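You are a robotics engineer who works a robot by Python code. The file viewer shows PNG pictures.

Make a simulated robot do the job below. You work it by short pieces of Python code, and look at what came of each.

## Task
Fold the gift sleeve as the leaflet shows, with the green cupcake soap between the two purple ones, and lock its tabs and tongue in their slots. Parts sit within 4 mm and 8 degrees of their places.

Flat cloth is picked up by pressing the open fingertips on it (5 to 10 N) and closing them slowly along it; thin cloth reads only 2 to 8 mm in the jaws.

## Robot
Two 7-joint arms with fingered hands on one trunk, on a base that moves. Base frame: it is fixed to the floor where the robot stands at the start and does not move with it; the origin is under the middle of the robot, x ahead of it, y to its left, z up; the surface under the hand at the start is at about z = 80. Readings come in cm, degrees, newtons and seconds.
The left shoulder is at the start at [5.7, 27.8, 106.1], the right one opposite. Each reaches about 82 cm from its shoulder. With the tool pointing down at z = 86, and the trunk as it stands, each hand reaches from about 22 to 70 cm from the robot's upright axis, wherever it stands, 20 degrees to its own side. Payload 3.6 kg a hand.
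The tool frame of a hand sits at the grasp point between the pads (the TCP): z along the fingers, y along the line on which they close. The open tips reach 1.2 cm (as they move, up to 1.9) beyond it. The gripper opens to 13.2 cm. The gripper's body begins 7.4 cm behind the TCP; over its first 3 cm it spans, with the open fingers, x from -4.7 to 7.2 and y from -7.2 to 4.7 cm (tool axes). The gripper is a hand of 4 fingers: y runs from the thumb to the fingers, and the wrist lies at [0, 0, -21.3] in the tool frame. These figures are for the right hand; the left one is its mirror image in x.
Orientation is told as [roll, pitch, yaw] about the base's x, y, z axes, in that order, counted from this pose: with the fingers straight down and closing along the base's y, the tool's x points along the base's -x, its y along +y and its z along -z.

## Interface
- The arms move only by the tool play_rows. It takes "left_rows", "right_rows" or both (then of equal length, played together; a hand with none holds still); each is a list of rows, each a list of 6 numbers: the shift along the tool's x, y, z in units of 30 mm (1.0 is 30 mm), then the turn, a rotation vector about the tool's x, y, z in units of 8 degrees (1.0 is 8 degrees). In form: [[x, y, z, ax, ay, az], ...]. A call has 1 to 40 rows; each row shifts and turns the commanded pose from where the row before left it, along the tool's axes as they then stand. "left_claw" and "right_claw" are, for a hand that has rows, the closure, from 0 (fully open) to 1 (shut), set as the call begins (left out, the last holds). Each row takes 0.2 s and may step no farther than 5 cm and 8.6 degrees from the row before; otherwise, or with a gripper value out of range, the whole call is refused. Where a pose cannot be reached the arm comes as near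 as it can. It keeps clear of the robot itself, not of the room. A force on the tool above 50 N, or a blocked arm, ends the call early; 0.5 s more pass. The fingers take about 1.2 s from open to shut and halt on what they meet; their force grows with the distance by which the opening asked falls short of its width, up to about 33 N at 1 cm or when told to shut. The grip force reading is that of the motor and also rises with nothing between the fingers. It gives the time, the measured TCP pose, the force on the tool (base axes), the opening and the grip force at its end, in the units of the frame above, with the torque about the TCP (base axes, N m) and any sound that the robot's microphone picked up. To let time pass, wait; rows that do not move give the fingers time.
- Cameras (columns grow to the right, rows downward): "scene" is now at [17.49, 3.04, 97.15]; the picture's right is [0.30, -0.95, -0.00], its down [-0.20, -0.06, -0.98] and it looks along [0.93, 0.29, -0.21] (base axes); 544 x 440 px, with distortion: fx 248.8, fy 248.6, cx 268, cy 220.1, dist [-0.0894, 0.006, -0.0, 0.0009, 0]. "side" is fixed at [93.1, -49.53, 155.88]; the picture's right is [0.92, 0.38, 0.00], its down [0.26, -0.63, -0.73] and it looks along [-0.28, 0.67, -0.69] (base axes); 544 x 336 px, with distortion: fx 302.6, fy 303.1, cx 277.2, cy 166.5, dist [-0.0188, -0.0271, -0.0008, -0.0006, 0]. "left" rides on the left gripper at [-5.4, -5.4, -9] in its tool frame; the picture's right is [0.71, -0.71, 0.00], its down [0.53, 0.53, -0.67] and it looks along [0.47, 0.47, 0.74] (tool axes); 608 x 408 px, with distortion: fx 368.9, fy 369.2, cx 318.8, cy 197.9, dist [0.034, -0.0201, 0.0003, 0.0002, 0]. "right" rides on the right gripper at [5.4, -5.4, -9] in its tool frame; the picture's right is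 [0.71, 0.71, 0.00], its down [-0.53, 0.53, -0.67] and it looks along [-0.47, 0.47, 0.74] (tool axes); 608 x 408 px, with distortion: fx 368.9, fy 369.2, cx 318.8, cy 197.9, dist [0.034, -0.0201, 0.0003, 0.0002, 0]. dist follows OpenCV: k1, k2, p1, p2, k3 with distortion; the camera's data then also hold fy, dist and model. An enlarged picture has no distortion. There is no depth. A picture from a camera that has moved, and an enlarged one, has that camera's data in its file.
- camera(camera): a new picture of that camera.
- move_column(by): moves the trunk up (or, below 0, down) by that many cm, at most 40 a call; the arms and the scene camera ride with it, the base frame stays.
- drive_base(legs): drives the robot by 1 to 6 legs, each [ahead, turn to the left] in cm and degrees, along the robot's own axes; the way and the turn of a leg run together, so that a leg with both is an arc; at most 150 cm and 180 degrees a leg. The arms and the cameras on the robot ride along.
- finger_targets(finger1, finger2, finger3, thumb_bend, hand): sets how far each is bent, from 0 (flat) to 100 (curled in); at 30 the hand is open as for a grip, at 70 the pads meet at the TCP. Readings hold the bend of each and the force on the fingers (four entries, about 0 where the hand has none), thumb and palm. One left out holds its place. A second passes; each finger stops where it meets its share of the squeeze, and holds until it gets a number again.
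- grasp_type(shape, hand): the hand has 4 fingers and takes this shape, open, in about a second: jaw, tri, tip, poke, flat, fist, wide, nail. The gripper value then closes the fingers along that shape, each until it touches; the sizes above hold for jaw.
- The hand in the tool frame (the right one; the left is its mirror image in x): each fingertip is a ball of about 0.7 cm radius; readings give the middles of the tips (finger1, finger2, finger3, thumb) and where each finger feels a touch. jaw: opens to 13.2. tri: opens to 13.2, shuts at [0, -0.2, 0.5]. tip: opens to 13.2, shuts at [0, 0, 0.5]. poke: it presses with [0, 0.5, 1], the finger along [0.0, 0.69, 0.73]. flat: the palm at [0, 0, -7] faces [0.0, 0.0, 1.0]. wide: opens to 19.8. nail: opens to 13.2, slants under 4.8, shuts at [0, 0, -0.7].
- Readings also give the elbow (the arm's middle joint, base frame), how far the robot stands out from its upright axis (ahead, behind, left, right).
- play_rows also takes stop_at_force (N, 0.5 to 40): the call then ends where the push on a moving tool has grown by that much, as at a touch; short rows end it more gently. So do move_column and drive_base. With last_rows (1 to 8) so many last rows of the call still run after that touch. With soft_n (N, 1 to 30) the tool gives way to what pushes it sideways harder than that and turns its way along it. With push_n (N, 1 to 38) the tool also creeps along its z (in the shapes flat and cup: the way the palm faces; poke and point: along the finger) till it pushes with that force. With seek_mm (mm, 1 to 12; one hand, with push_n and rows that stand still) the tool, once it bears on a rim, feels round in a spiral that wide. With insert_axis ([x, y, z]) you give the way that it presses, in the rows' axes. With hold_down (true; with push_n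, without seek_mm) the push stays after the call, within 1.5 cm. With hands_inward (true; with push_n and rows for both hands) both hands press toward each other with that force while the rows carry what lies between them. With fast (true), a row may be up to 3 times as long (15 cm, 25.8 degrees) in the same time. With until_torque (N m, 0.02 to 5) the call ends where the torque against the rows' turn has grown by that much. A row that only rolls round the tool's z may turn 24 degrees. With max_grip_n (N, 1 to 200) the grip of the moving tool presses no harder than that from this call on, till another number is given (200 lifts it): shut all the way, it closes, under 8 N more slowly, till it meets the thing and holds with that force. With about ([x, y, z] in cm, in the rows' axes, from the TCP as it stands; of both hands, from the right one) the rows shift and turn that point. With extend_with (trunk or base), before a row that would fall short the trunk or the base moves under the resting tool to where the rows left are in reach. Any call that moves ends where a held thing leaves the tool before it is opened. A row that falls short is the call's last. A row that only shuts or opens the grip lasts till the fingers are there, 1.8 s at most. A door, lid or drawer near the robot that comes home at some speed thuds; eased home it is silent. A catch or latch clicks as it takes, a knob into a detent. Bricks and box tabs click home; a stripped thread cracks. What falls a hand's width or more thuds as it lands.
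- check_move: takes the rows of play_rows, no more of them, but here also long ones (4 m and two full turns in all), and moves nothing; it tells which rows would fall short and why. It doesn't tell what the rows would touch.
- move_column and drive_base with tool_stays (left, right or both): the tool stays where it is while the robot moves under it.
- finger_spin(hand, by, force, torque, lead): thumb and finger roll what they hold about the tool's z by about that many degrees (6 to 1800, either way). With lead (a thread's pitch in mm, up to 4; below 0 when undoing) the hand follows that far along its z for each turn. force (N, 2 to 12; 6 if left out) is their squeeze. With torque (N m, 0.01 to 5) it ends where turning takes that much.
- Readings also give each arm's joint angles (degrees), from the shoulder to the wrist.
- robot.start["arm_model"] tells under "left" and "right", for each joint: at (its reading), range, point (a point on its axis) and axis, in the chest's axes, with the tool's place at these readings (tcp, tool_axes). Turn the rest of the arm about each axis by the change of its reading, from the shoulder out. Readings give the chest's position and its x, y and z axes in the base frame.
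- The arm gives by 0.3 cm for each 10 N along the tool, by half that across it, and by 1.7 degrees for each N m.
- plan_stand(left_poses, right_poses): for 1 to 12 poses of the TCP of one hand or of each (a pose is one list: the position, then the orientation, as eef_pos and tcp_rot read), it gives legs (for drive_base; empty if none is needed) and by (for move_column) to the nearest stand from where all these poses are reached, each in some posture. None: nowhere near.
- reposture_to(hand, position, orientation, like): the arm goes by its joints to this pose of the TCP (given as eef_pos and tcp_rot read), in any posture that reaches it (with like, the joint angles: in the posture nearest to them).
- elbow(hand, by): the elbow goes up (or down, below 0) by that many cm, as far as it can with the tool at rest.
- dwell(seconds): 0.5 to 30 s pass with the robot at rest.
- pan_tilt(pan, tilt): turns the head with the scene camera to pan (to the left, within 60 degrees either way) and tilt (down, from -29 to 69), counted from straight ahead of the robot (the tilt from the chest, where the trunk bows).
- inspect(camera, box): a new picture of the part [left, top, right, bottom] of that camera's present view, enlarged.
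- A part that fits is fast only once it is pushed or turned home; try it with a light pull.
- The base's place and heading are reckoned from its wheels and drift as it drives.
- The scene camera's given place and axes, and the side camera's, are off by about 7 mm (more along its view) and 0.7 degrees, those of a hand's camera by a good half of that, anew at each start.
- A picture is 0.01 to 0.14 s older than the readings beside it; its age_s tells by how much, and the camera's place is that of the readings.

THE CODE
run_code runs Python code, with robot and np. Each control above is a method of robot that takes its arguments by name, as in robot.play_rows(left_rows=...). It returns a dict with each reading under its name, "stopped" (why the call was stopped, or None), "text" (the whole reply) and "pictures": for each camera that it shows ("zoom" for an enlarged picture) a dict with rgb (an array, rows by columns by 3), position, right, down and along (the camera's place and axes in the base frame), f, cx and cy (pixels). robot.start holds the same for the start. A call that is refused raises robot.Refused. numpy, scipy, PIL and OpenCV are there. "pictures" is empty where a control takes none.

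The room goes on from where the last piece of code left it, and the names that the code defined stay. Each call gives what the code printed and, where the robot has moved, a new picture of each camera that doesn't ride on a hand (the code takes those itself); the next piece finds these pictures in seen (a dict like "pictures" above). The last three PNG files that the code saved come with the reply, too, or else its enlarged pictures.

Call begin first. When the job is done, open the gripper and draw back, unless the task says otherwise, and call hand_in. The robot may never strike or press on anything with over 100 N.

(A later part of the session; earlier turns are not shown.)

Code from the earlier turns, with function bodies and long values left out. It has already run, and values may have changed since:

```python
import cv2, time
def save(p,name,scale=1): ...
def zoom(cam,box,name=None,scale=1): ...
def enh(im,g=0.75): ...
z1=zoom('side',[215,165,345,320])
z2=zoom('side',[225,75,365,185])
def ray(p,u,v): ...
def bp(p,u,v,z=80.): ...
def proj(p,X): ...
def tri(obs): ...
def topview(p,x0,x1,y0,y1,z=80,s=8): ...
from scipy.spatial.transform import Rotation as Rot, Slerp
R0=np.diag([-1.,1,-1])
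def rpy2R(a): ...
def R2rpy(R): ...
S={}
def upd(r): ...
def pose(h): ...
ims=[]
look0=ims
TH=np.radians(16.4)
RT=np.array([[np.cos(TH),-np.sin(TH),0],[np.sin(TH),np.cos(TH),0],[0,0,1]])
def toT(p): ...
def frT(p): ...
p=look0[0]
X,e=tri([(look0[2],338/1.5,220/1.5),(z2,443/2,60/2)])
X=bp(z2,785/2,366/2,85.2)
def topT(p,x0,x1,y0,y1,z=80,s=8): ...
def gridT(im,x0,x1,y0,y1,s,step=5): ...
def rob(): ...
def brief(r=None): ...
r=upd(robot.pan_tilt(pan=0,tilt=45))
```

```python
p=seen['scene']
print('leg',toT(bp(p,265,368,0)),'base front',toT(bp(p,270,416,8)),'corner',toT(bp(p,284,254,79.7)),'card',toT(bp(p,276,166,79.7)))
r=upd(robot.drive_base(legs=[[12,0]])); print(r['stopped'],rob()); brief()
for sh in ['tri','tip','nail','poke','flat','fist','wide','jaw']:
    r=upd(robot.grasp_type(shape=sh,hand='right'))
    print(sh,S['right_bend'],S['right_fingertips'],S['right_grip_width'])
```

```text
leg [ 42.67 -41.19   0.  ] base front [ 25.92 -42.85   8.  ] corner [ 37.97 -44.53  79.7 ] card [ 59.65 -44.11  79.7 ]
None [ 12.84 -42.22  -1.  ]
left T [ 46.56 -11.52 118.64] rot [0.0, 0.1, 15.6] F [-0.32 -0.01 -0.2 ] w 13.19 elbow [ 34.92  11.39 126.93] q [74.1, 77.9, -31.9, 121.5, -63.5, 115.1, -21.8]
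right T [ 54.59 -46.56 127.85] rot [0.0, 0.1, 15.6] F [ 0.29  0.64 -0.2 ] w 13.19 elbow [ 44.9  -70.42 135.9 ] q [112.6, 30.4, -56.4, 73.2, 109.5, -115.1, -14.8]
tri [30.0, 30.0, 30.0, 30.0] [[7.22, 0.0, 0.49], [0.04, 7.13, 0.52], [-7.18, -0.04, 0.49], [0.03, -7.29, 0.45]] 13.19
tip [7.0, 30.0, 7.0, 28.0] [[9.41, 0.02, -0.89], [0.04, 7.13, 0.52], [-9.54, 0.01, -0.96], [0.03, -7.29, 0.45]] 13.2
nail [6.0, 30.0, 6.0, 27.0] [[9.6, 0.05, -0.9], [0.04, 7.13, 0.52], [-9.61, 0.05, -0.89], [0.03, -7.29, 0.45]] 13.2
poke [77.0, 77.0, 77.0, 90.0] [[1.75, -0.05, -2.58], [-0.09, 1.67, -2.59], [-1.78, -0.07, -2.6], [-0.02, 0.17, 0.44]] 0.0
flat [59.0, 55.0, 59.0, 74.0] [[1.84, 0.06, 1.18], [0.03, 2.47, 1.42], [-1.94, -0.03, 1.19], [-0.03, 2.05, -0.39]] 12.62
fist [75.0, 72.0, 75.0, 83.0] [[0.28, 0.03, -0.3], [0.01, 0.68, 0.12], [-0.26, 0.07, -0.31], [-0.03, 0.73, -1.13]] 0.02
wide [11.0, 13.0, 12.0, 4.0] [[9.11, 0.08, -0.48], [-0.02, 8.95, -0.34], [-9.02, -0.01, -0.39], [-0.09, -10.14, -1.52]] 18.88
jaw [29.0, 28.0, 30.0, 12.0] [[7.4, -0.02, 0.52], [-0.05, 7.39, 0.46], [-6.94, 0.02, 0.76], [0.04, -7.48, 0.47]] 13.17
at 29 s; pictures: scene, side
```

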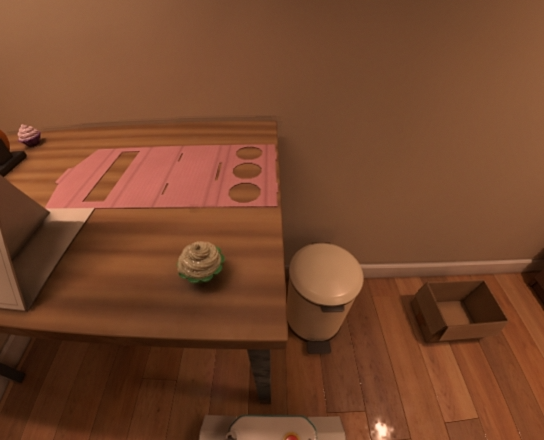

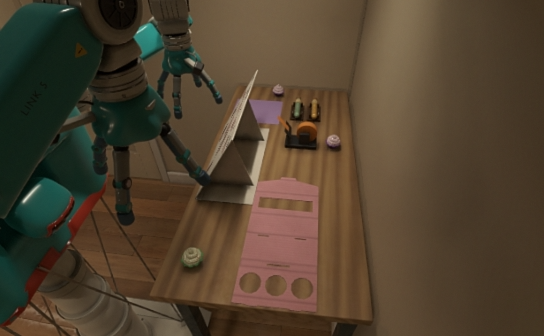

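```python
def unit(v): v=np.array(v,float); return v/np.linalg.norm(v)
def RZ(z,y):
    z=unit(z); y=np.array(y,float); y=unit(y-z*(y@z)); return np.stack([np.cross(y,z),y,z],1)
def rotv(ax,deg): return Rot.from_rotvec(unit(ax)*np.radians(deg)).as_matrix()
DOWN=RZ([0,0,-1],[0,1,0])
def poseT(h):
    p,R=pose(h); return toT(p),RT.T@R
def interp(p0,R0_,wps,step,astep):
    out=[];p,R=p0,R0_
    for q,Q in wps:
        q=p if q is None else np.array(q,float); Q=R if Q is None else Q
        rv=Rot.from_matrix(R.T@Q).as_rotvec()
        n=max(1,int(np.ceil(max(np.linalg.norm(q-p)/step,np.degrees(np.linalg.norm(rv))/astep)-1e-6)))
        for i in range(1,n+1): out.append((p+(q-p)*i/n,R@Rot.from_rotvec(rv*i/n).as_matrix()))
        p,R=q,Q
    return out
def torows(p,R,seq):
    rows=[]
    for q,Q in seq:
        rows.append([float(a) for a in np.r_[R.T@(q-p)/3,np.degrees(Rot.from_matrix(R.T@Q).as_rotvec())/8]]); p,R=q,Q
    return rows
LAST={}
def path(h,wps,step=2.5,astep=6,claw=None,start=None,quiet=False,tail=0,**kw):
    p,R=start if start is not None else poseT(h)
    rows=torows(p,R,interp(p,R,wps,step,astep))+[[0]*6]*tail
    r=None
    for i in range(0,len(rows),40):
        a={h+'_rows':rows[i:i+40]}
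        if claw is not None and i==0: a[h+'_claw']=claw
        r=upd(robot.play_rows(**a,**kw)); LAST['r']=r
        if r['stopped']: break
    if not quiet: st(h,r)
    return r
def st(h,r=None):
    if r is not None:
        if r.get('stopped'): print('STOPPED:',r['stopped'])
        for l in r['text'].split('\n'):
            if any(w in l.lower() for w in('sound','click','thud','short','touch','heard')): print('  >>',l)
    p,R=poseT(h)
    print(h,'p',p,'z',R[:,2],'y',R[:,1],'F',toT(S[h+'_contact_force']),'w',S[h+'_grip_width'],'ff',S[h+'_finger forces'])
def go(h,p=None,R=None,**kw): return path(h,[(p,R)],**kw)
def rel(h,d,**kw): return path(h,[(poseT(h)[0]+np.array(d,float),None)],**kw)
def chk(h,wps,step=20,astep=30):
    p,R=poseT(h); rows=torows(p,R,interp(p,R,wps,step,astep))
    r=robot.check_move(**{h+'_rows':rows}); print(r['text']); return r
def tips(h):
    p,R=poseT(h); return p+np.array(S[h+'_fingertips'])@R.T
def cam(c): return robot.camera(camera=c)['pictures'][c]
r=chk('right',[([58,-45,105],DOWN)])
r=go('right',[58,-45,105],DOWN)
print(r['text'],r['pictures'].keys())
pR1=cam('right'); save(pR1,'l0.png',2)
save(gridT(topT(pR1,38,98,-50,5,79.7,20),38,98,-50,5,20),'l1.png')
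```

```text
every row is in reach
right fingertips at the last pose, as now bent (base frame): [[61.2, -28.9, 104.6], [66.3, -19.7, 104.6], [75.1, -24.9, 104.3], [70.4, -33.9, 104.6]]
right p [ 58.08 -45.17 105.08] z [-0. -0. -1.] y [ 0.01  1.   -0.  ] F [-0.03 -0.1   0.2 ] w 13.09 ff [0.1, 0.1, 0.0, 0.1, 0.1, 0.1]
time: 31.9
left_eef_pos: [48.06, 2.16, 118.51]
left_tcp_rot: [0.0, 0.1, 15.6]
left_contact_force: [-0.1, -0.5, 0.4]
left_torque: [-0.01, -0.02, 0.02]
left_grip_width: 13.19
left_grip_force: 0.0
left_shape: jaw
left_bend: [30.0, 30.0, 30.0, 30.0]
left_finger forces: [0.0, 0.1, 0.0, 0.0, 0.0, 0.0]
left_fingertips: [[-7.3, 0.01, 0.47], [-0.01, 7.3, 0.54], [7.27, 0.01, 0.5], [0.03, -7.27, 0.46]]
left_joint angles: [74.2, 77.8, -31.9, 121.4, -63.5, 115.2, -21.8]
left_elbow: [30.44, 20.54, 126.81]
right_eef_pos: [68.47, -26.93, 105.08]
right_tcp_rot: [-0.1, 0.1, 16.1]
right_contact_force: [0.0, -0.1, 0.2]
right_torque: [0.0, 0.02, 0.0]
right_grip_width: 13.09
right_grip_force: 0.1
right_shape: jaw
right_bend: [30.0, 30.0, 30.0, 31.0]
right_finger forces: [0.1, 0.1, 0.0, 0.1, 0.1, 0.1]
right_fingertips: [[7.29, -0.02, 0.49], [0.03, 7.23, 0.5], [-7.28, 0.02, 0.53], [0.02, -7.28, 0.47]]
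right_joint angles: [98.1, 29.3, -77.6, 85.8, 100.5, -87.7, -14.6]
right_elbow: [66.14, -55.82, 127.44]
right joints allow a turn about the tool's z of: [190.0, -150.0]
trunk travel left (down, up): [-47.4, 20.1]
robot x, y, heading: [24.23, -36.88, 15.4]
stands out: [53.1, 26.1, 60.8, 36.2]
chest position: [24.74, -36.47, 119.54]
chest axes: [[0.9633, 0.268, -0.016], [-0.268, 0.9634, 0.0], [0.0154, 0.0043, 0.9999]]
head pan, tilt: [0.1, 45.1] dict_keys([])
at 32 s; pictures: scene, side, l0.png, l1.png
```

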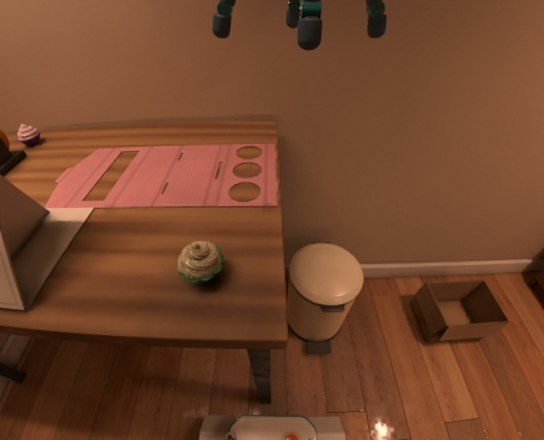

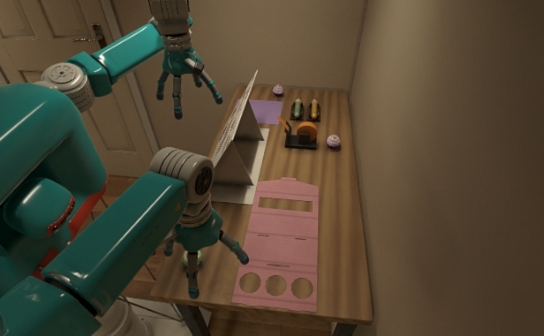

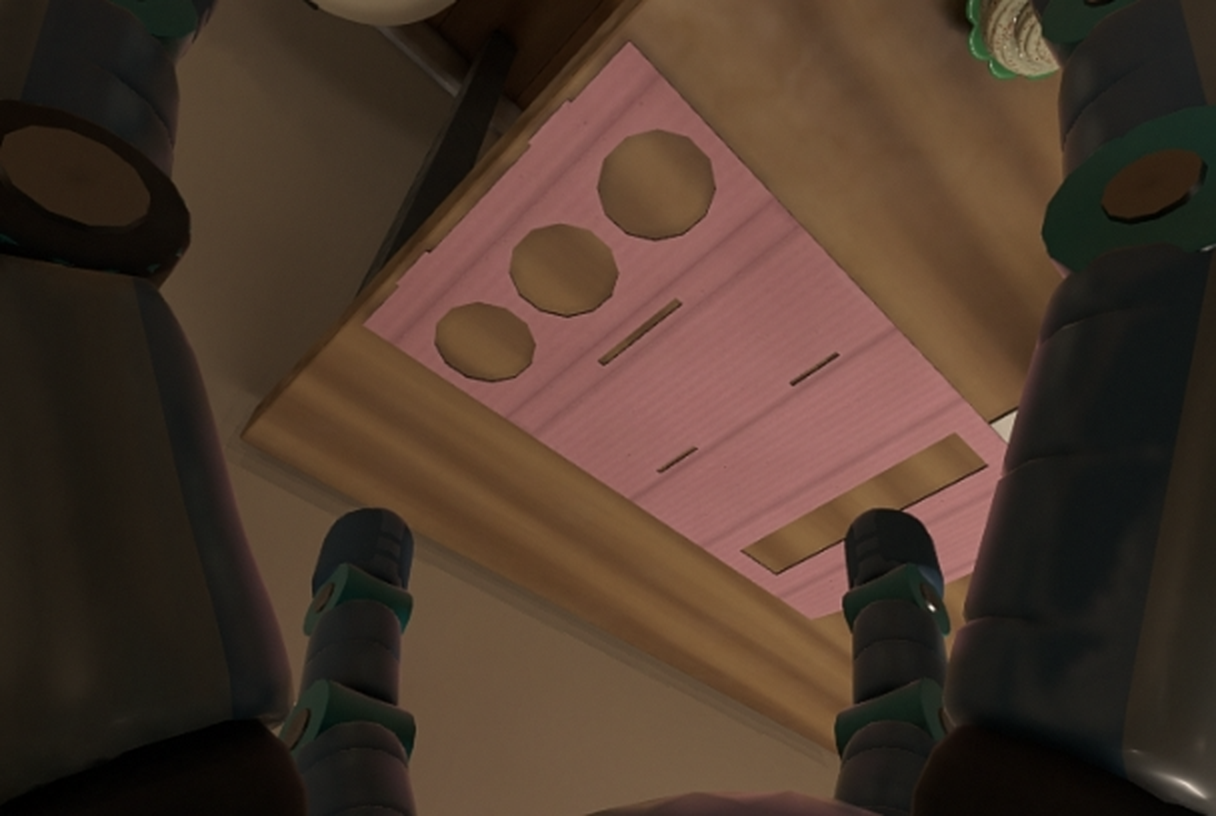

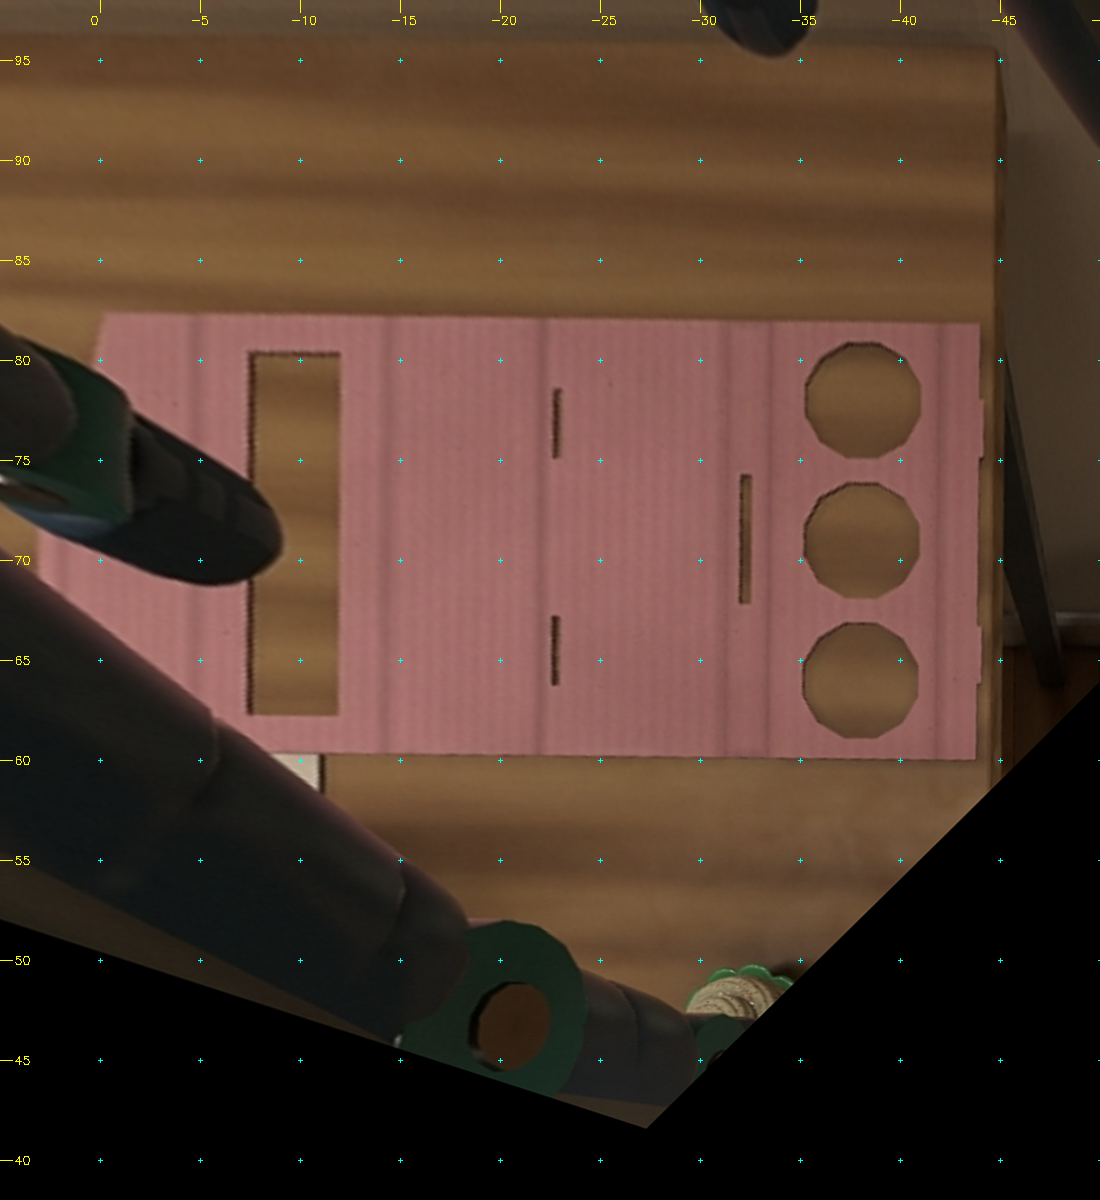

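```python
def yawR(a,R=None): return rotv([0,0,1],a)@(DOWN if R is None else R)
def lookpose(h,R,target,dist):
    cp=np.array([5.4,-5.4,-9]) if h=='right' else np.array([-5.4,-5.4,-9])
    al=unit([-.47,.47,.74]) if h=='right' else unit([.47,.47,.74])
    return np.array(target,float)-R@al*dist-R@cp
views={'right':[],'left':[]}
def snap(h):
    p=cam(h); p['tool']=pose(h); views[h].append(p); return p
snap('right')
for yaw,tg,d in [(0,[71,-31,80],28),(45,[71,-32,80],32),(-45,[71,-31,80],30),(-90,[71,-35,80],30),(-135,[71,-35,80],28)]:
    R=yawR(yaw); P=lookpose('right',R,tg,d); print(yaw,P)
    chk('right',[(P,R)])
```

```text
0 [ 63.17 -38.83  91.83]
every row is in reach
right fingertips at the last pose, as now bent (base frame): [[64.4, -21.4, 91.4], [69.3, -12.3, 91.4], [78.4, -17.2, 91.4], [73.5, -26.3, 91.4]]
45 [ 71.   -45.75  94.81]
every row is in reach
right fingertips at the last pose, as now bent (base frame): [[77.4, -30.1, 94.3], [74.5, -20.2, 94.4], [84.3, -17.2, 94.4], [87.3, -27.1, 94.4]]
-45 [ 58.59 -31.    93.32]
right hand would fall short: row 2 (row 2: the arm would meet the robot's body; short by 0.6 cm and 2.0 degrees; the last pose is in reach with the trunk moved by -5.0 cm; with extend_with the robot looks for a place from which the rows are in reach)
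right fingertips at the last pose, as now bent (base frame): [[58.3, -9.6, 92.9], [68.2, -6.7, 92.9], [71.2, -16.6, 92.9], [61.3, -19.5, 92.8]]
-90 [ 62.22 -26.22  93.32]
right hand would fall short: row 3 (row 3: the arm would meet the robot's body; short by 7.6 cm and 29.0 degrees; no clear posture reaches the last pose from here; it does with the base 20.0 cm ahead and 0.0 to the left and the trunk moved by -30.0; it does with the tool turned by [26.0, -14.0, 0.0] degrees about the base axes; with extend_with the robot looks for a place from which the rows are in reach)
right fingertips at the last pose, as now bent (base frame): [[64.8, -0.5, 92.9], [73.9, -5.4, 92.9], [69.0, -14.5, 92.9], [59.9, -9.6, 92.9]]
-135 [ 71.   -23.93  91.83]
right hand would fall short: row 3, 4, 5 (row 3: the arm would meet the robot's body; short by 3.3 cm and 15.0 degrees; no clear posture reaches the last pose from here; with extend_with the robot looks for a place from which the rows are in reach)
right fingertips at the last pose, as now bent (base frame): [[78.1, 3.7, 91.4], [81.1, -6.2, 91.4], [71.2, -9.2, 91.4], [68.2, 0.7, 91.4]]
at 32 s; pictures: scene, side
```

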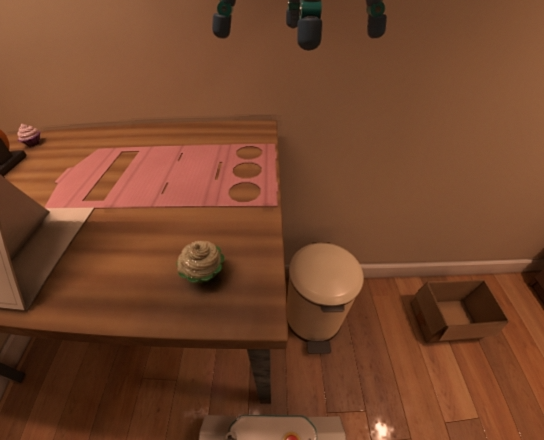

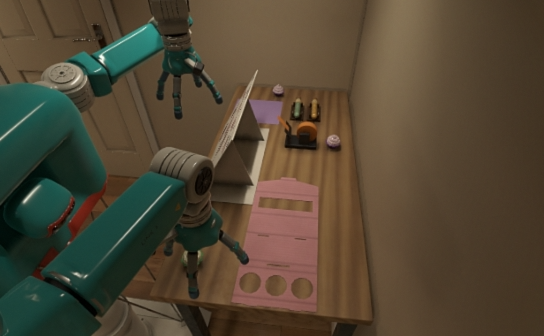

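```python
chk('left',[([42,6,120],DOWN)])
go('left',[42,6,120],DOWN)
ims=[]
for yaw,tg,d in [(0,[71,-31,80],28),(45,[71,-32,80],32),(90,[71,-32,80],30),(-45,[71,-31,80],30),(-90,[71,-35,80],30)]:
    R=yawR(yaw); P=lookpose('right',R,tg,d); print(yaw,P)
    r=chk('right',[(P,R)])
    if 'every row' in r['text']:
        go('right',P,R,astep=8,tail=1); ims.append(snap('right')['rgb'])
brief()
save(np.vstack([np.hstack(ims[:2]),np.hstack(ims[-2:])]),'l0.png')
```

```text
every row is in reach
left fingertips at the last pose, as now bent (base frame): [[45.4, 19.6, 119.7], [36.3, 24.6, 119.7], [31.4, 15.5, 119.7], [40.4, 10.5, 119.7]]
left p [ 41.79   5.91 120.3 ] z [-0. -0. -1.] y [ 0.01  1.   -0.  ] F [-0.84 -0.38  0.2 ] w 13.19 ff [0.0, 0.1, 0.0, 0.0, 0.0, 0.1]
0 [ 63.17 -38.83  91.83]
every row is in reach
right fingertips at the last pose, as now bent (base frame): [[64.5, -21.4, 91.2], [69.4, -12.3, 91.3], [78.5, -17.2, 91.3], [73.6, -26.3, 91.2]]
right p [ 63.   -38.8   91.68] z [-0. -0. -1.] y [-0.  1. -0.] F [ 0.72  0.31 -0.1 ] w 13.09 ff [0.0, 0.1, 0.0, 0.1, 0.0, 0.1]
45 [ 71.   -45.75  94.81]
every row is in reach
right fingertips at the last pose, as now bent (base frame): [[77.7, -30.1, 94.3], [74.7, -20.2, 94.4], [84.6, -17.3, 94.4], [87.6, -27.1, 94.4]]
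right p [ 71.2  -45.66  94.88] z [-0.  0. -1.] y [-0.71  0.7   0.  ] F [ 0.33  0.42 -0.6 ] w 13.09 ff [0.0, 0.0, 0.1, 0.0, 0.0, 0.0]
90 [ 79.78 -40.78  93.32]
right hand would fall short: row 1, 2 (row 1: the arm is stretched; short by 4.0 cm and 18.0 degrees; no clear posture reaches the last pose from here; it does with the base 20.0 cm ahead and 0.0 to the left; with extend_with the robot looks for a place from which the rows are in reach)
right fingertips at the last pose, as now bent (base frame): [[90.1, -23.6, 92.9], [81.0, -18.6, 92.8], [86.0, -9.6, 92.9], [95.0, -14.5, 92.9]]
-45 [ 58.59 -31.    93.32]
right hand would fall short: row 4 (row 4: the arm would meet the robot's body; short by 0.8 cm and 4.0 degrees; the last pose is in reach with the trunk moved by -5.0 cm; with extend_with the robot looks for a place from which the rows are in reach)
right fingertips at the last pose, as now bent (base frame): [[58.5, -9.7, 92.7], [68.4, -6.8, 92.8], [71.3, -16.7, 92.8], [61.4, -19.6, 92.7]]
-90 [ 62.22 -26.22  93.32]
right hand would fall short: row 2, 3, 4, 5 (row 2: the arm would meet the robot's body; short by 0.6 cm and 3.0 degrees; no clear posture reaches the last pose from here; it does with the base 20.0 cm ahead and 0.0 to the left and the trunk moved by -30.0; it does with the tool turned by [26.0, -14.0, 0.0] degrees about the base axes; with extend_with the robot looks for a place from which the rows are in reach)
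right fingertips at the last pose, as now bent (base frame): [[65.0, -0.6, 92.8], [74.1, -5.5, 92.8], [69.1, -14.6, 92.8], [60.1, -9.6, 92.7]]
left T [ 41.79   5.92 120.28] rot [-0.1, 0.1, 16.1] F [0.31 1.06 0.1 ] w 13.19 elbow [ 14.39  13.62 134.68] q [52.3, 121.4, -30.7, 112.7, -56.0, 100.8, -69.6]
right T [ 71.2  -45.66  94.88] rot [0.2, -0.2, 61.6] F [ 0.33  0.42 -0.6 ] w 13.09 elbow [ 47.52 -62.39 119.5 ] q [90.7, 7.7, -80.2, 32.4, 94.6, -83.4, -94.5]
at 38 s; pictures: scene, side, l0.png
```

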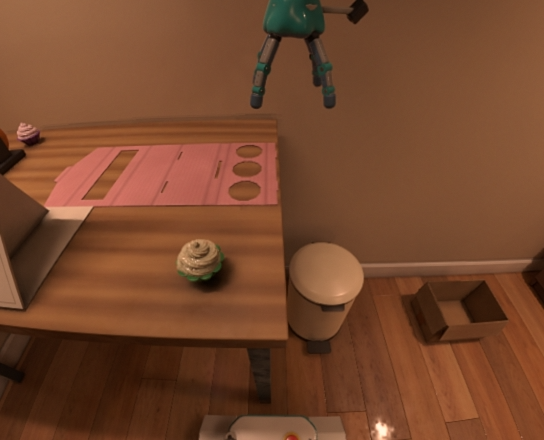

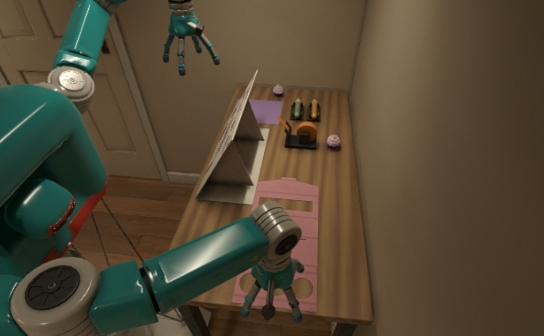

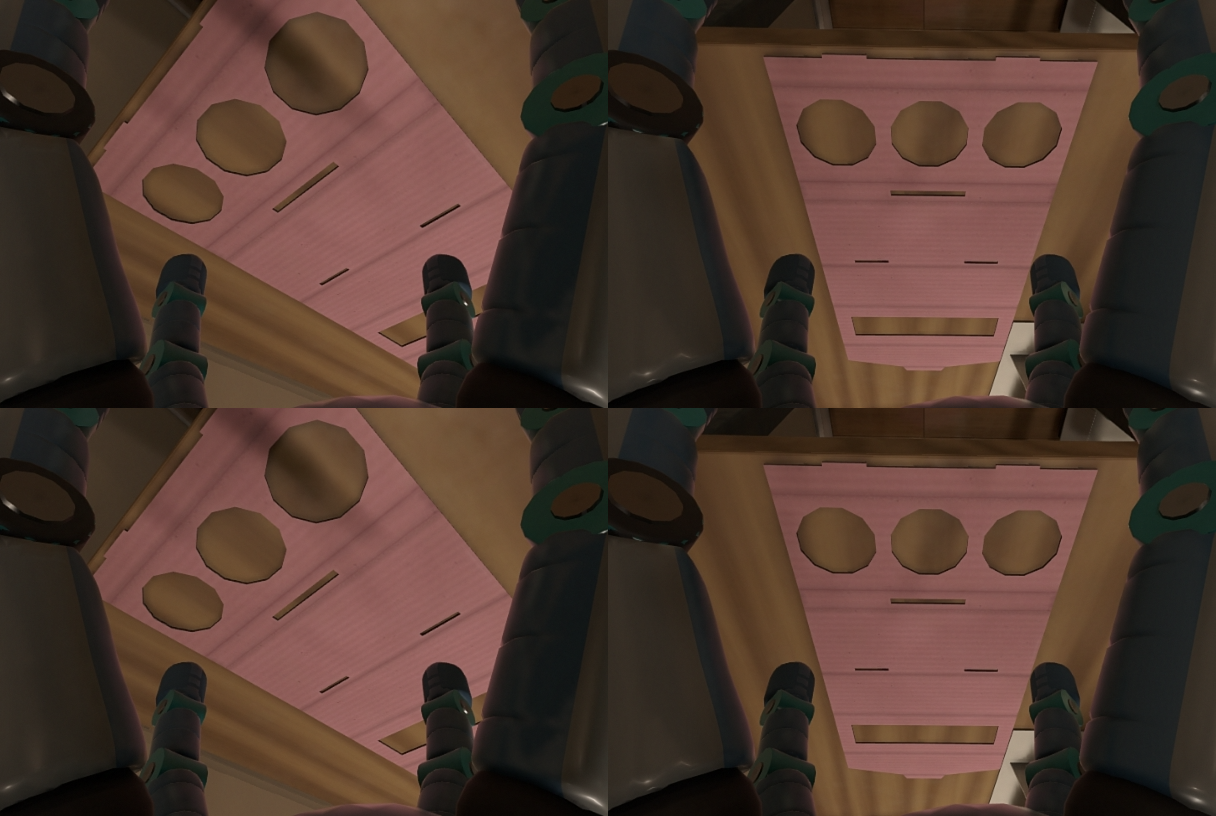

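```python
go('right',[50,-45,100],DOWN,astep=8)
upd(robot.pan_tilt(pan=-5,tilt=15))
def zoomat(c,X,half,name=None,scale=1,p0=None):
    p=p0 or cam(c); X=frT(X); u,v=proj(p,X)[0]; d=(X-p['position'])@p['along']; s=half*p['f']/d
    H,W=p['rgb'].shape[:2]; a=H/W
    b=[max(0,u-s),max(0,v-s*a),min(W,u+s),min(H,v+s*a)]
    return zoom(c,[float(x) for x in b],name,scale)
def hold(h,claw=None,n=1,**kw):
    a={h+'_rows':[[0]*6]*n}
    if claw is not None: a[h+'_claw']=claw
    r=upd(robot.play_rows(**a,**kw)); LAST['r']=r; return r
ims=[];shp={}
def shot(lbl):
    p=zoomat('scene',[50,-45,104],12); im=enh(p['rgb'],0.6).copy(); cv2.putText(im,lbl,(10,25),0,0.8,(255,255,0),2); ims.append(im); shp[lbl]=(p,poseT('right'),S['right_fingertips'])
    print(lbl,S['right_bend'],S['right_fingertips'],S['right_grip_width'])
upd(robot.grasp_type(shape='tip',hand='right')); shot('tip 0')
for c in (0.35,0.7,1.0):
    hold('right',c); shot('tip %g'%c)
upd(robot.grasp_type(shape='nail',hand='right'))
for c in (0.7,1.0):
    hold('right',c); shot('nail %g'%c)
upd(robot.grasp_type(shape='jaw',hand='right'))
upd(robot.grasp_type(shape='poke',hand='right')); hold('right',n=3); shot('poke')
upd(robot.grasp_type(shape='jaw',hand='right'));hold('right',n=3)
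upd(robot.finger_targets(finger1=0,finger2=0,finger3=0,thumb_bend=50,hand='right')); shot('0,0,0,50')
upd(robot.finger_targets(finger1=0,finger2=0,finger3=0,thumb_bend=100,hand='right')); shot('0,0,0,100')
upd(robot.grasp_type(shape='jaw',hand='right'))
for k in range(3): save(np.hstack(ims[3*k:3*k+3]),f'l{k}.png')
```

```text
right p [ 49.92 -45.03  99.9 ] z [ 0.01  0.   -1.  ] y [-0.  1.  0.] F [ 1.  -0.5 -0.4] w 13.09 ff [0.1, 0.0, 0.0, 0.1, 0.0, 0.0]
tip 0 [8.0, 30.0, 7.0, 23.0] [[9.32, 0.01, -0.57], [0.03, 7.23, 0.5], [-9.38, -0.02, -0.72], [0.02, -7.28, 0.47]] 13.2
tip 0.35 [6.0, 44.0, 7.0, 45.0] [[9.46, 0.01, -0.78], [0.07, 4.88, 0.54], [-9.37, -0.01, -0.86], [-0.01, -4.93, 0.5]] 8.44
tip 0.7 [9.0, 60.0, 9.0, 58.0] [[9.24, 0.03, -0.69], [0.02, 2.35, 0.49], [-9.12, 0.06, -0.57], [-0.02, -2.47, 0.49]] 3.79
tip 1 [10.0, 71.0, 11.0, 70.0] [[9.12, -0.01, -0.51], [0.02, 0.37, 0.42], [-8.98, -0.03, -0.34], [0.02, -0.16, 0.36]] 0.01
nail 0.7 [7.0, 62.0, 6.0, 51.0] [[9.46, -0.03, -0.67], [0.02, 2.74, -0.71], [-9.6, 0.01, -0.88], [-0.09, -2.63, -0.6]] 3.9
nail 1 [12.0, 76.0, 11.0, 88.0] [[9.0, -0.01, -0.36], [0.06, 0.41, -0.75], [-9.16, -0.02, -0.62], [0.01, -0.29, -0.78]] 0.0
poke [77.0, 77.0, 77.0, 91.0] [[1.89, 0.06, -2.73], [0.05, 1.87, -2.67], [-1.87, 0.0, -2.59], [-0.01, -0.02, 0.48]] 0.0
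0,0,0,50 [5.0, 2.0, 0.0, 37.0] [[9.59, -0.05, -0.91], [0.01, 9.83, -1.18], [-9.8, 0.03, -1.08], [0.05, -4.39, 0.63]] 9.25
0,0,0,100 [5.0, 2.0, 0.0, 100.0] [[9.59, -0.05, -0.91], [0.01, 9.83, -1.18], [-9.8, 0.03, -1.08], [-0.03, 2.31, -3.16]] 8.66
at 62 s; pictures: scene, side, l0.png, l1.png, l2.png
```

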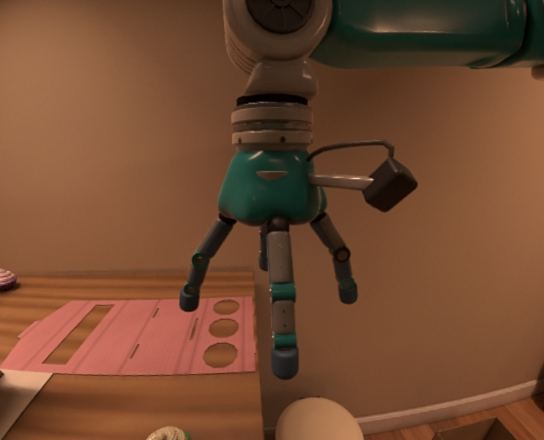

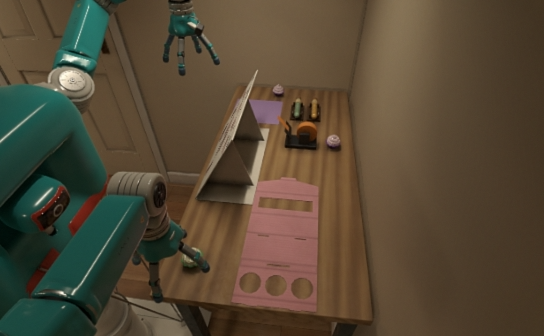

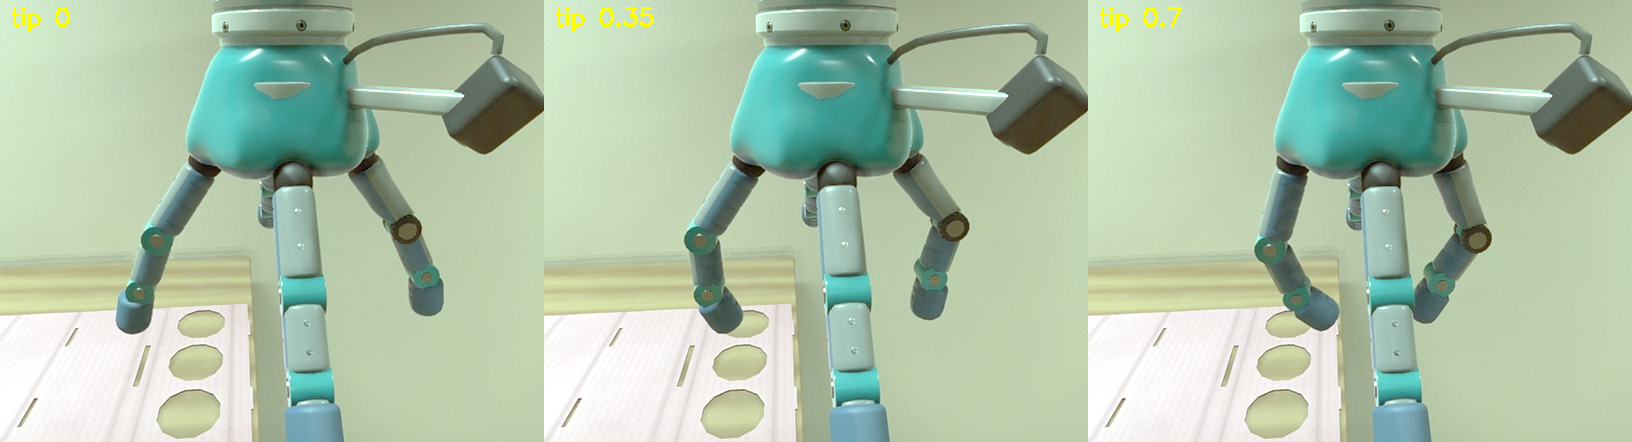

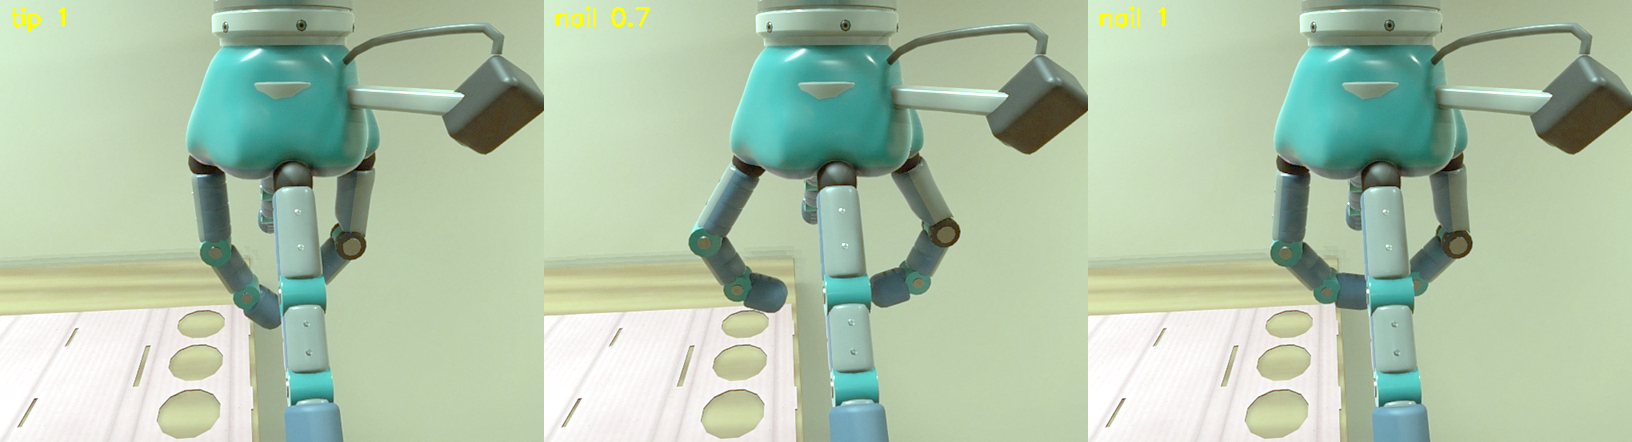

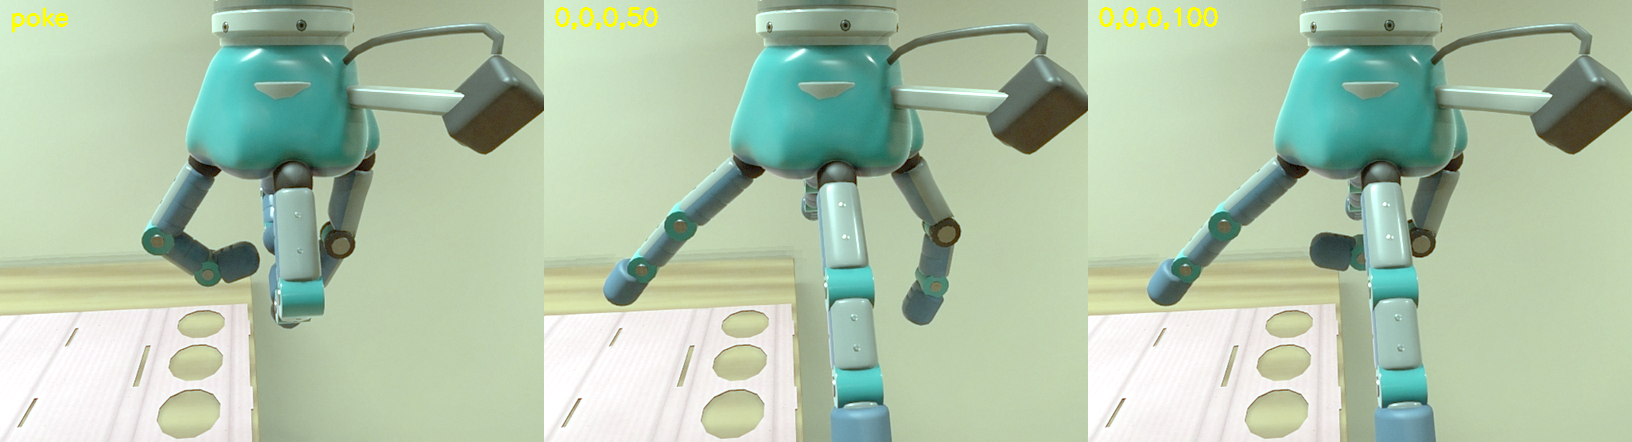

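```python
upd(robot.pan_tilt(pan=8,tilt=42))
views['scene']=[]
for R,tg,d in [(rotv([0,1,0],-35)@yawR(-45),[71,-31,80],30),(rotv([1,0,0],-30)@yawR(45),[71,-32,80],27),(rotv([0,1,0],-25)@rotv([1,0,0],-20)@yawR(100),[69,-34,80],27)]:
    P=lookpose('right',R,tg,d); print(P)
    r=chk('right',[(P,R)])
```

```text
[ 53.19 -31.    83.79]
every row is in reach
right fingertips at the last pose, as now bent (base frame): [[54.5, -10.7, 80.4], [62.7, -8.3, 86.3], [65.6, -18.2, 86.3], [57.5, -20.6, 80.4]]
[ 71.   -35.47  94.8 ]
right hand would fall short: row 2 (row 2: the arm would meet the robot's body; short by 11.0 cm and 24.0 degrees; no clear posture reaches the last pose from here; it does with the base 30.0 cm ahead and 0.0 to the left and the trunk moved by -30.0; with extend_with the robot looks for a place from which the rows are in reach)
right fingertips at the last pose, as now bent (base frame): [[74.6, -19.7, 96.9], [72.0, -11.1, 91.7], [81.9, -8.2, 91.8], [84.5, -16.8, 96.9]]
[ 71.46 -35.82  94.89]
right hand would fall short: row 3, 4 (row 3: the arm would meet the robot's body; short by 2.6 cm and 10.0 degrees; no clear posture reaches the last pose from here; it does with the base 20.0 cm ahead and 0.0 to the left and the trunk moved by -30.0; it does with the tool turned by [24.0, -10.0, 16.0] degrees about the base axes; with extend_with the robot looks for a place from which the rows are in reach)
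right fingertips at the last pose, as now bent (base frame): [[81.0, -20.5, 97.2], [72.8, -17.1, 91.8], [76.9, -7.6, 91.7], [85.0, -11.0, 97.1]]
at 64 s; pictures: scene, side
```

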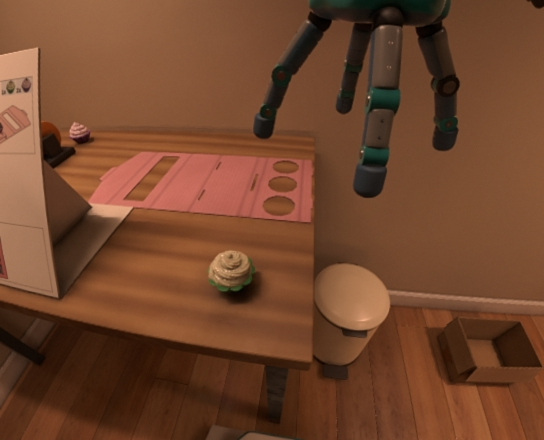

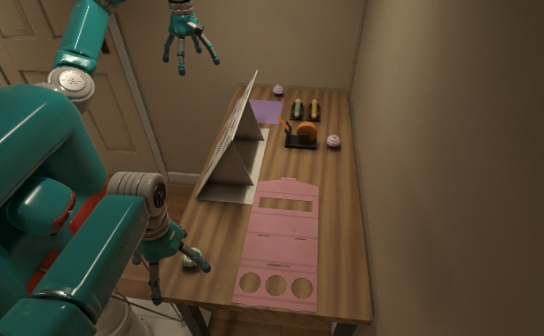

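```python
go('right',[58,-48,102],DOWN)
ims=[]
for R,tg,d in [(rotv([0,1,0],-30)@yawR(90),[69,-34,80],30),(rotv([1,0,0],25)@rotv([0,1,0],-15)@yawR(-100),[69,-35,80],30),(rotv([1,0,0],20)@rotv([0,1,0],-30)@yawR(-170),[69,-35,80],28)]:
    P=lookpose('right',R,tg,d); print(P)
    wps=[([58,-48,102],DOWN),([58,-48,102],Slerp([0,1],Rot.from_matrix([DOWN,R]))(0.5).as_matrix()),(P,R)]
    r=chk('right',wps)
    if 'every row' in r['text']:
        path('right',wps,astep=8,tail=1); ims.append(snap('right')['rgb']); brief()
        path('right',wps[1::-1],astep=8)
if ims: save(np.hstack(ims),'l0.png')
```

```text
right p [ 57.99 -47.89 102.01] z [ 0. -0. -1.] y [-0.  1. -0.] F [-0.3  0.4  0.1] w 13.18 ff [0.0, 0.0, 0.0, 0.0, 0.0, 0.0]
[ 69.94 -42.78  95.92]
every row is in reach
right fingertips at the last pose, as now bent (base frame): [[81.6, -28.1, 95.4], [73.4, -22.8, 91.8], [77.4, -14.1, 95.5], [85.6, -19.3, 99.1]]
right p [ 70.09 -42.6   95.96] z [ 0.5   0.   -0.87] y [-0.87  0.   -0.5 ] F [-1.03  0.41 -0.2 ] w 13.18 ff [0.0, 0.0, 0.0, 0.0, 0.0, 0.0]
left T [ 41.72   5.94 120.28] rot [-0.1, 0.1, 16.1] F [-0.7  0.1 -0.1] w 13.19 elbow [ 14.57  13.21 134.96] q [51.7, 121.9, -30.9, 113.0, -56.0, 99.9, -69.9]
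right T [ 70.09 -42.6   95.96] rot [-30.0, -0.2, 106.4] F [-1.03  0.41 -0.2 ] w 13.18 elbow [ 48.53 -68.09 122.77] q [93.8, 19.9, -91.7, 76.7, 66.7, -66.1, -96.0]
right p [ 58.05 -48.13 102.02] z [-0.01  0.01 -1.  ] y [0.01 1.   0.01] F [-0.12 -0.07 -0.2 ] w 13.18 ff [0.0, 0.0, 0.1, 0.0, 0.1, 0.0]
[ 58.68 -30.44  94.29]
every row is in reach
right fingertips at the last pose, as now bent (base frame): [[64.1, -6.0, 96.9], [72.0, -12.3, 94.8], [65.5, -18.9, 90.3], [57.6, -12.6, 92.5]]
right p [ 58.37 -30.3   94.11] z [ 0.26  0.41 -0.88] y [ 0.95 -0.26  0.16] F [-0.16  0.88  0.7 ] w 13.18 ff [0.0, 0.0, 0.0, 0.0, 0.1, 0.0]
left T [ 41.73   5.95 120.27] rot [-0.1, 0.1, 16.1] F [-0.91 -0.25  0.5 ] w 13.19 elbow [ 14.91  13.21 134.83] q [51.7, 121.7, -30.3, 112.7, -55.9, 100.6, -69.8]
right T [ 58.37 -30.3   94.11] rot [10.5, 27.0, -84.0] F [-0.16  0.88  0.7 ] w 13.18 elbow [ 47.88 -67.28 116.51] q [84.0, 15.2, -79.7, 86.0, 67.2, -58.1, 104.7]
right p [ 58.11 -48.06 101.97] z [ 0.   -0.01 -1.  ] y [-0.    1.   -0.01] F [-1.04 -0.01 -0.7 ] w 13.18 ff [0.0, 0.0, 0.1, 0.0, 0.0, 0.0]
[ 68.59 -31.07  95.71]
every row is in reach
right fingertips at the last pose, as now bent (base frame): [[80.8, -8.6, 99.1], [77.8, -16.6, 93.5], [68.8, -12.0, 91.6], [71.8, -3.9, 97.2]]
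right p [ 68.68 -31.24  95.85] z [ 0.5   0.3  -0.82] y [ 0.14 -0.96 -0.26] F [ 0.37 -1.57  0.6 ] w 13.18 ff [0.0, 0.1, 0.0, 0.0, 0.0, 0.1]
left T [ 41.73   5.96 120.27] rot [-0.1, 0.1, 16.1] F [-0.88 -0.16  0.1 ] w 13.19 elbow [ 14.87  13.61 134.74] q [52.8, 121.3, -31.0, 112.7, -56.1, 101.0, -69.6]
right T [ 68.68 -31.24  95.85] rot [-17.6, 31.2, -164.3] F [ 0.37 -1.57  0.6 ] w 13.18 elbow [ 47.37 -64.09 116.28] q [84.1, 9.6, -75.5, 69.2, 55.3, -60.8, 168.3]
right p [ 57.99 -47.92 101.79] z [-0.  0. -1.] y [-0.  1.  0.] F [ 0.37  0.2  -0.7 ] w 13.18 ff [0.0, 0.1, 0.0, 0.0, 0.0, 0.0]
at 88 s; pictures: scene, side, l0.png
```

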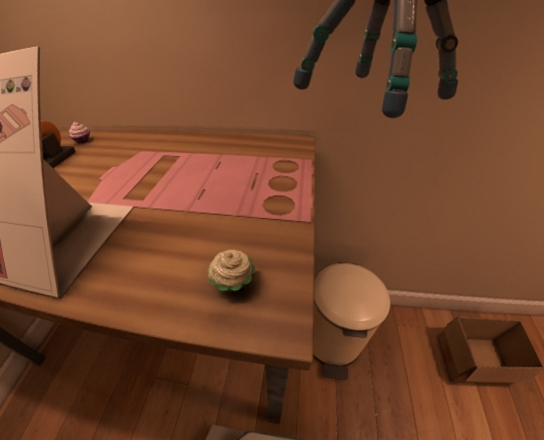

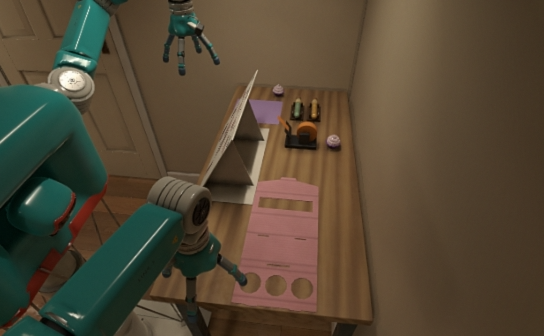

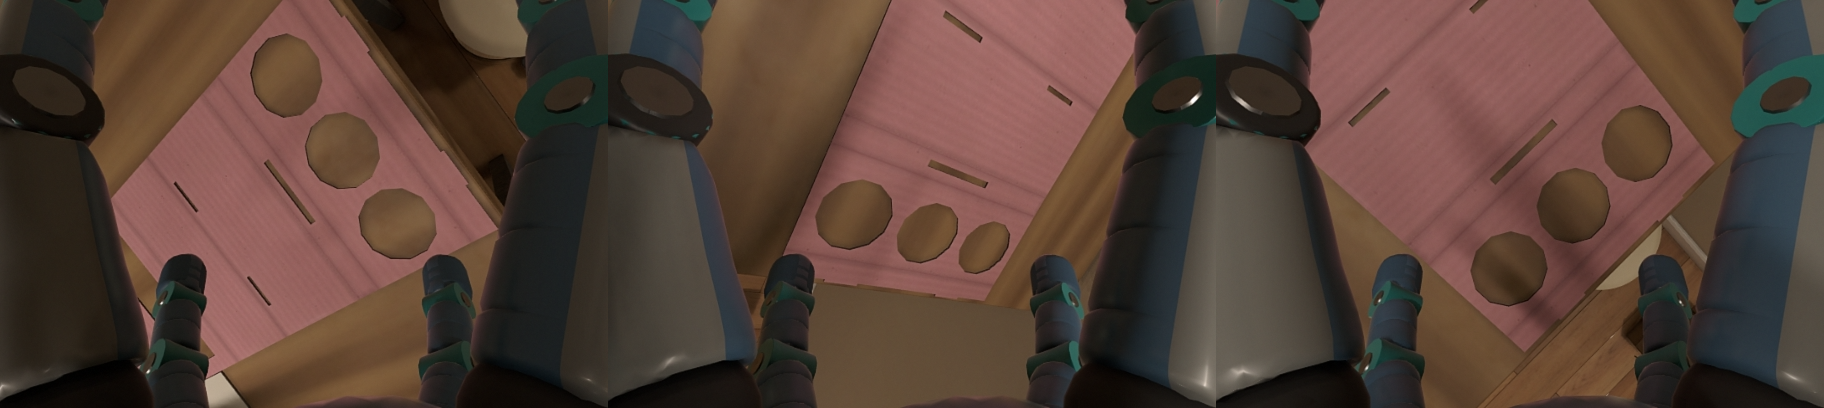

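```python
for pan,tilt in [(8,42),(0,35),(20,35),(20,50),(0,50)]:
    upd(robot.pan_tilt(pan=pan,tilt=tilt)); p=cam('scene'); z=zoomat('scene',[70,-31,80],16,p0=p); z['parent']=p; views['scene'].append(z)
upd(robot.pan_tilt(pan=10,tilt=42))
upd(robot.grasp_type(shape='poke',hand='right'))
Rp=rotv([0,1,0],-15)@DOWN
go('right',[63,-37,90],Rp); go('right',[63,-28,84],Rp,tail=1)
r=rel('right',[0,0,-4],step=0.15,stop_at_force=2.5)
print(tips('right')); hold('right',n=3); st('right'); print(tips('right')); print(LAST['r']['text'])
```

```text
right p [ 62.9  -37.06  90.12] z [ 0.26 -0.   -0.97] y [-0.    1.   -0.01] F [ 0.37 -0.52 -0.4 ] w 0.01 ff [0.1, 0.0, 0.0, 0.1, 0.0, 0.0]
  >> right hand out of reach, approached as far as the arm can: row 3 (row 3: the arm would meet the robot's body; short by 0.6 cm and 0.0 degrees)
right p [ 63.1  -32.1   86.78] z [ 0.26 -0.   -0.97] y [-0.  1. -0.] F [ 0.88  0.16 -0.1 ] w 0.01 ff [0.0, 0.0, 0.0, 0.0, 0.1, 0.0]
right p [ 62.99 -32.08  85.19] z [ 0.26 -0.   -0.97] y [-0.  1. -0.] F [ 0.21  0.36 -0.4 ] w 0.01 ff [0.0, 0.0, 0.1, 0.0, 0.1, 0.0]
[[ 60.39 -32.14  87.27]
 [ 62.23 -30.1   87.77]
 [ 64.22 -32.05  88.39]
 [ 63.16 -32.07  84.69]]
right p [ 62.99 -32.08  85.19] z [ 0.26 -0.   -0.97] y [-0.  1. -0.] F [ 0.24 -0.59 -0.3 ] w 0.01 ff [0.1, 0.0, 0.0, 0.1, 0.1, 0.0]
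[[ 60.39 -32.14  87.27]
 [ 62.23 -30.1   87.77]
 [ 64.22 -32.05  88.39]
 [ 63.16 -32.07  84.69]]
time: 106.1
left_eef_pos: [38.35, 17.49, 120.27]
left_tcp_rot: [-0.1, 0.1, 16.1]
left_contact_force: [-0.6, 0.6, -0.2]
left_mean force: [0.09, -0.07, -0.2]
left_torque: [0.03, 0.01, -0.05]
left_grip_width: 13.19
left_grip_force: 0.0
left_shape: jaw
left_bend: [30.0, 30.0, 30.0, 30.0]
left_finger forces: [0.0, 0.0, 0.0, 0.0, 0.0, 0.0]
left_fingertips: [[-7.3, 0.01, 0.47], [-0.01, 7.3, 0.54], [7.27, 0.01, 0.5], [0.03, -7.27, 0.46]]
left_joint angles: [52.8, 121.4, -31.2, 112.8, -56.1, 100.8, -69.6]
left_elbow: [10.24, 16.92, 134.85]
right_eef_pos: [69.48, -12.99, 85.19]
right_tcp_rot: [-0.2, -15.2, 16.7]
right_contact_force: [0.4, -0.5, -0.3]
right_mean force: [-0.12, -0.08, 0.21]
right_torque: [0.0, 0.0, 0.03]
right_grip_width: 0.01
right_grip_force: 0.0
right_shape: poke
right_bend: [77.0, 77.0, 76.0, 90.0]
right_finger forces: [0.1, 0.0, 0.0, 0.1, 0.1, 0.0]
right_fingertips: [[1.96, -0.06, -2.69], [0.04, 1.97, -2.69], [-2.03, 0.01, -2.76], [-0.04, 0.01, 0.53]]
right_joint angles: [81.7, -6.0, -81.2, 47.5, 66.4, -72.2, -17.7]
right_elbow: [58.72, -42.28, 112.81]
right joints allow a turn about the tool's z of: [0.0, -10.0]
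trunk travel left (down, up): [-47.0, 20.5]
robot x, y, heading: [24.23, -36.88, 15.4]
stands out: [55.6, 26.0, 63.0, 35.9]
chest position: [24.81, -36.47, 119.38]
chest axes: [[0.9633, 0.268, -0.0165], [-0.268, 0.9634, -0.0001], [0.0159, 0.0045, 0.9999]]
head pan, tilt: [10.0, 42.0]
at 106 s; pictures: scene, side, 126_zoom.png, 129_zoom.png, 132_zoom.png
```

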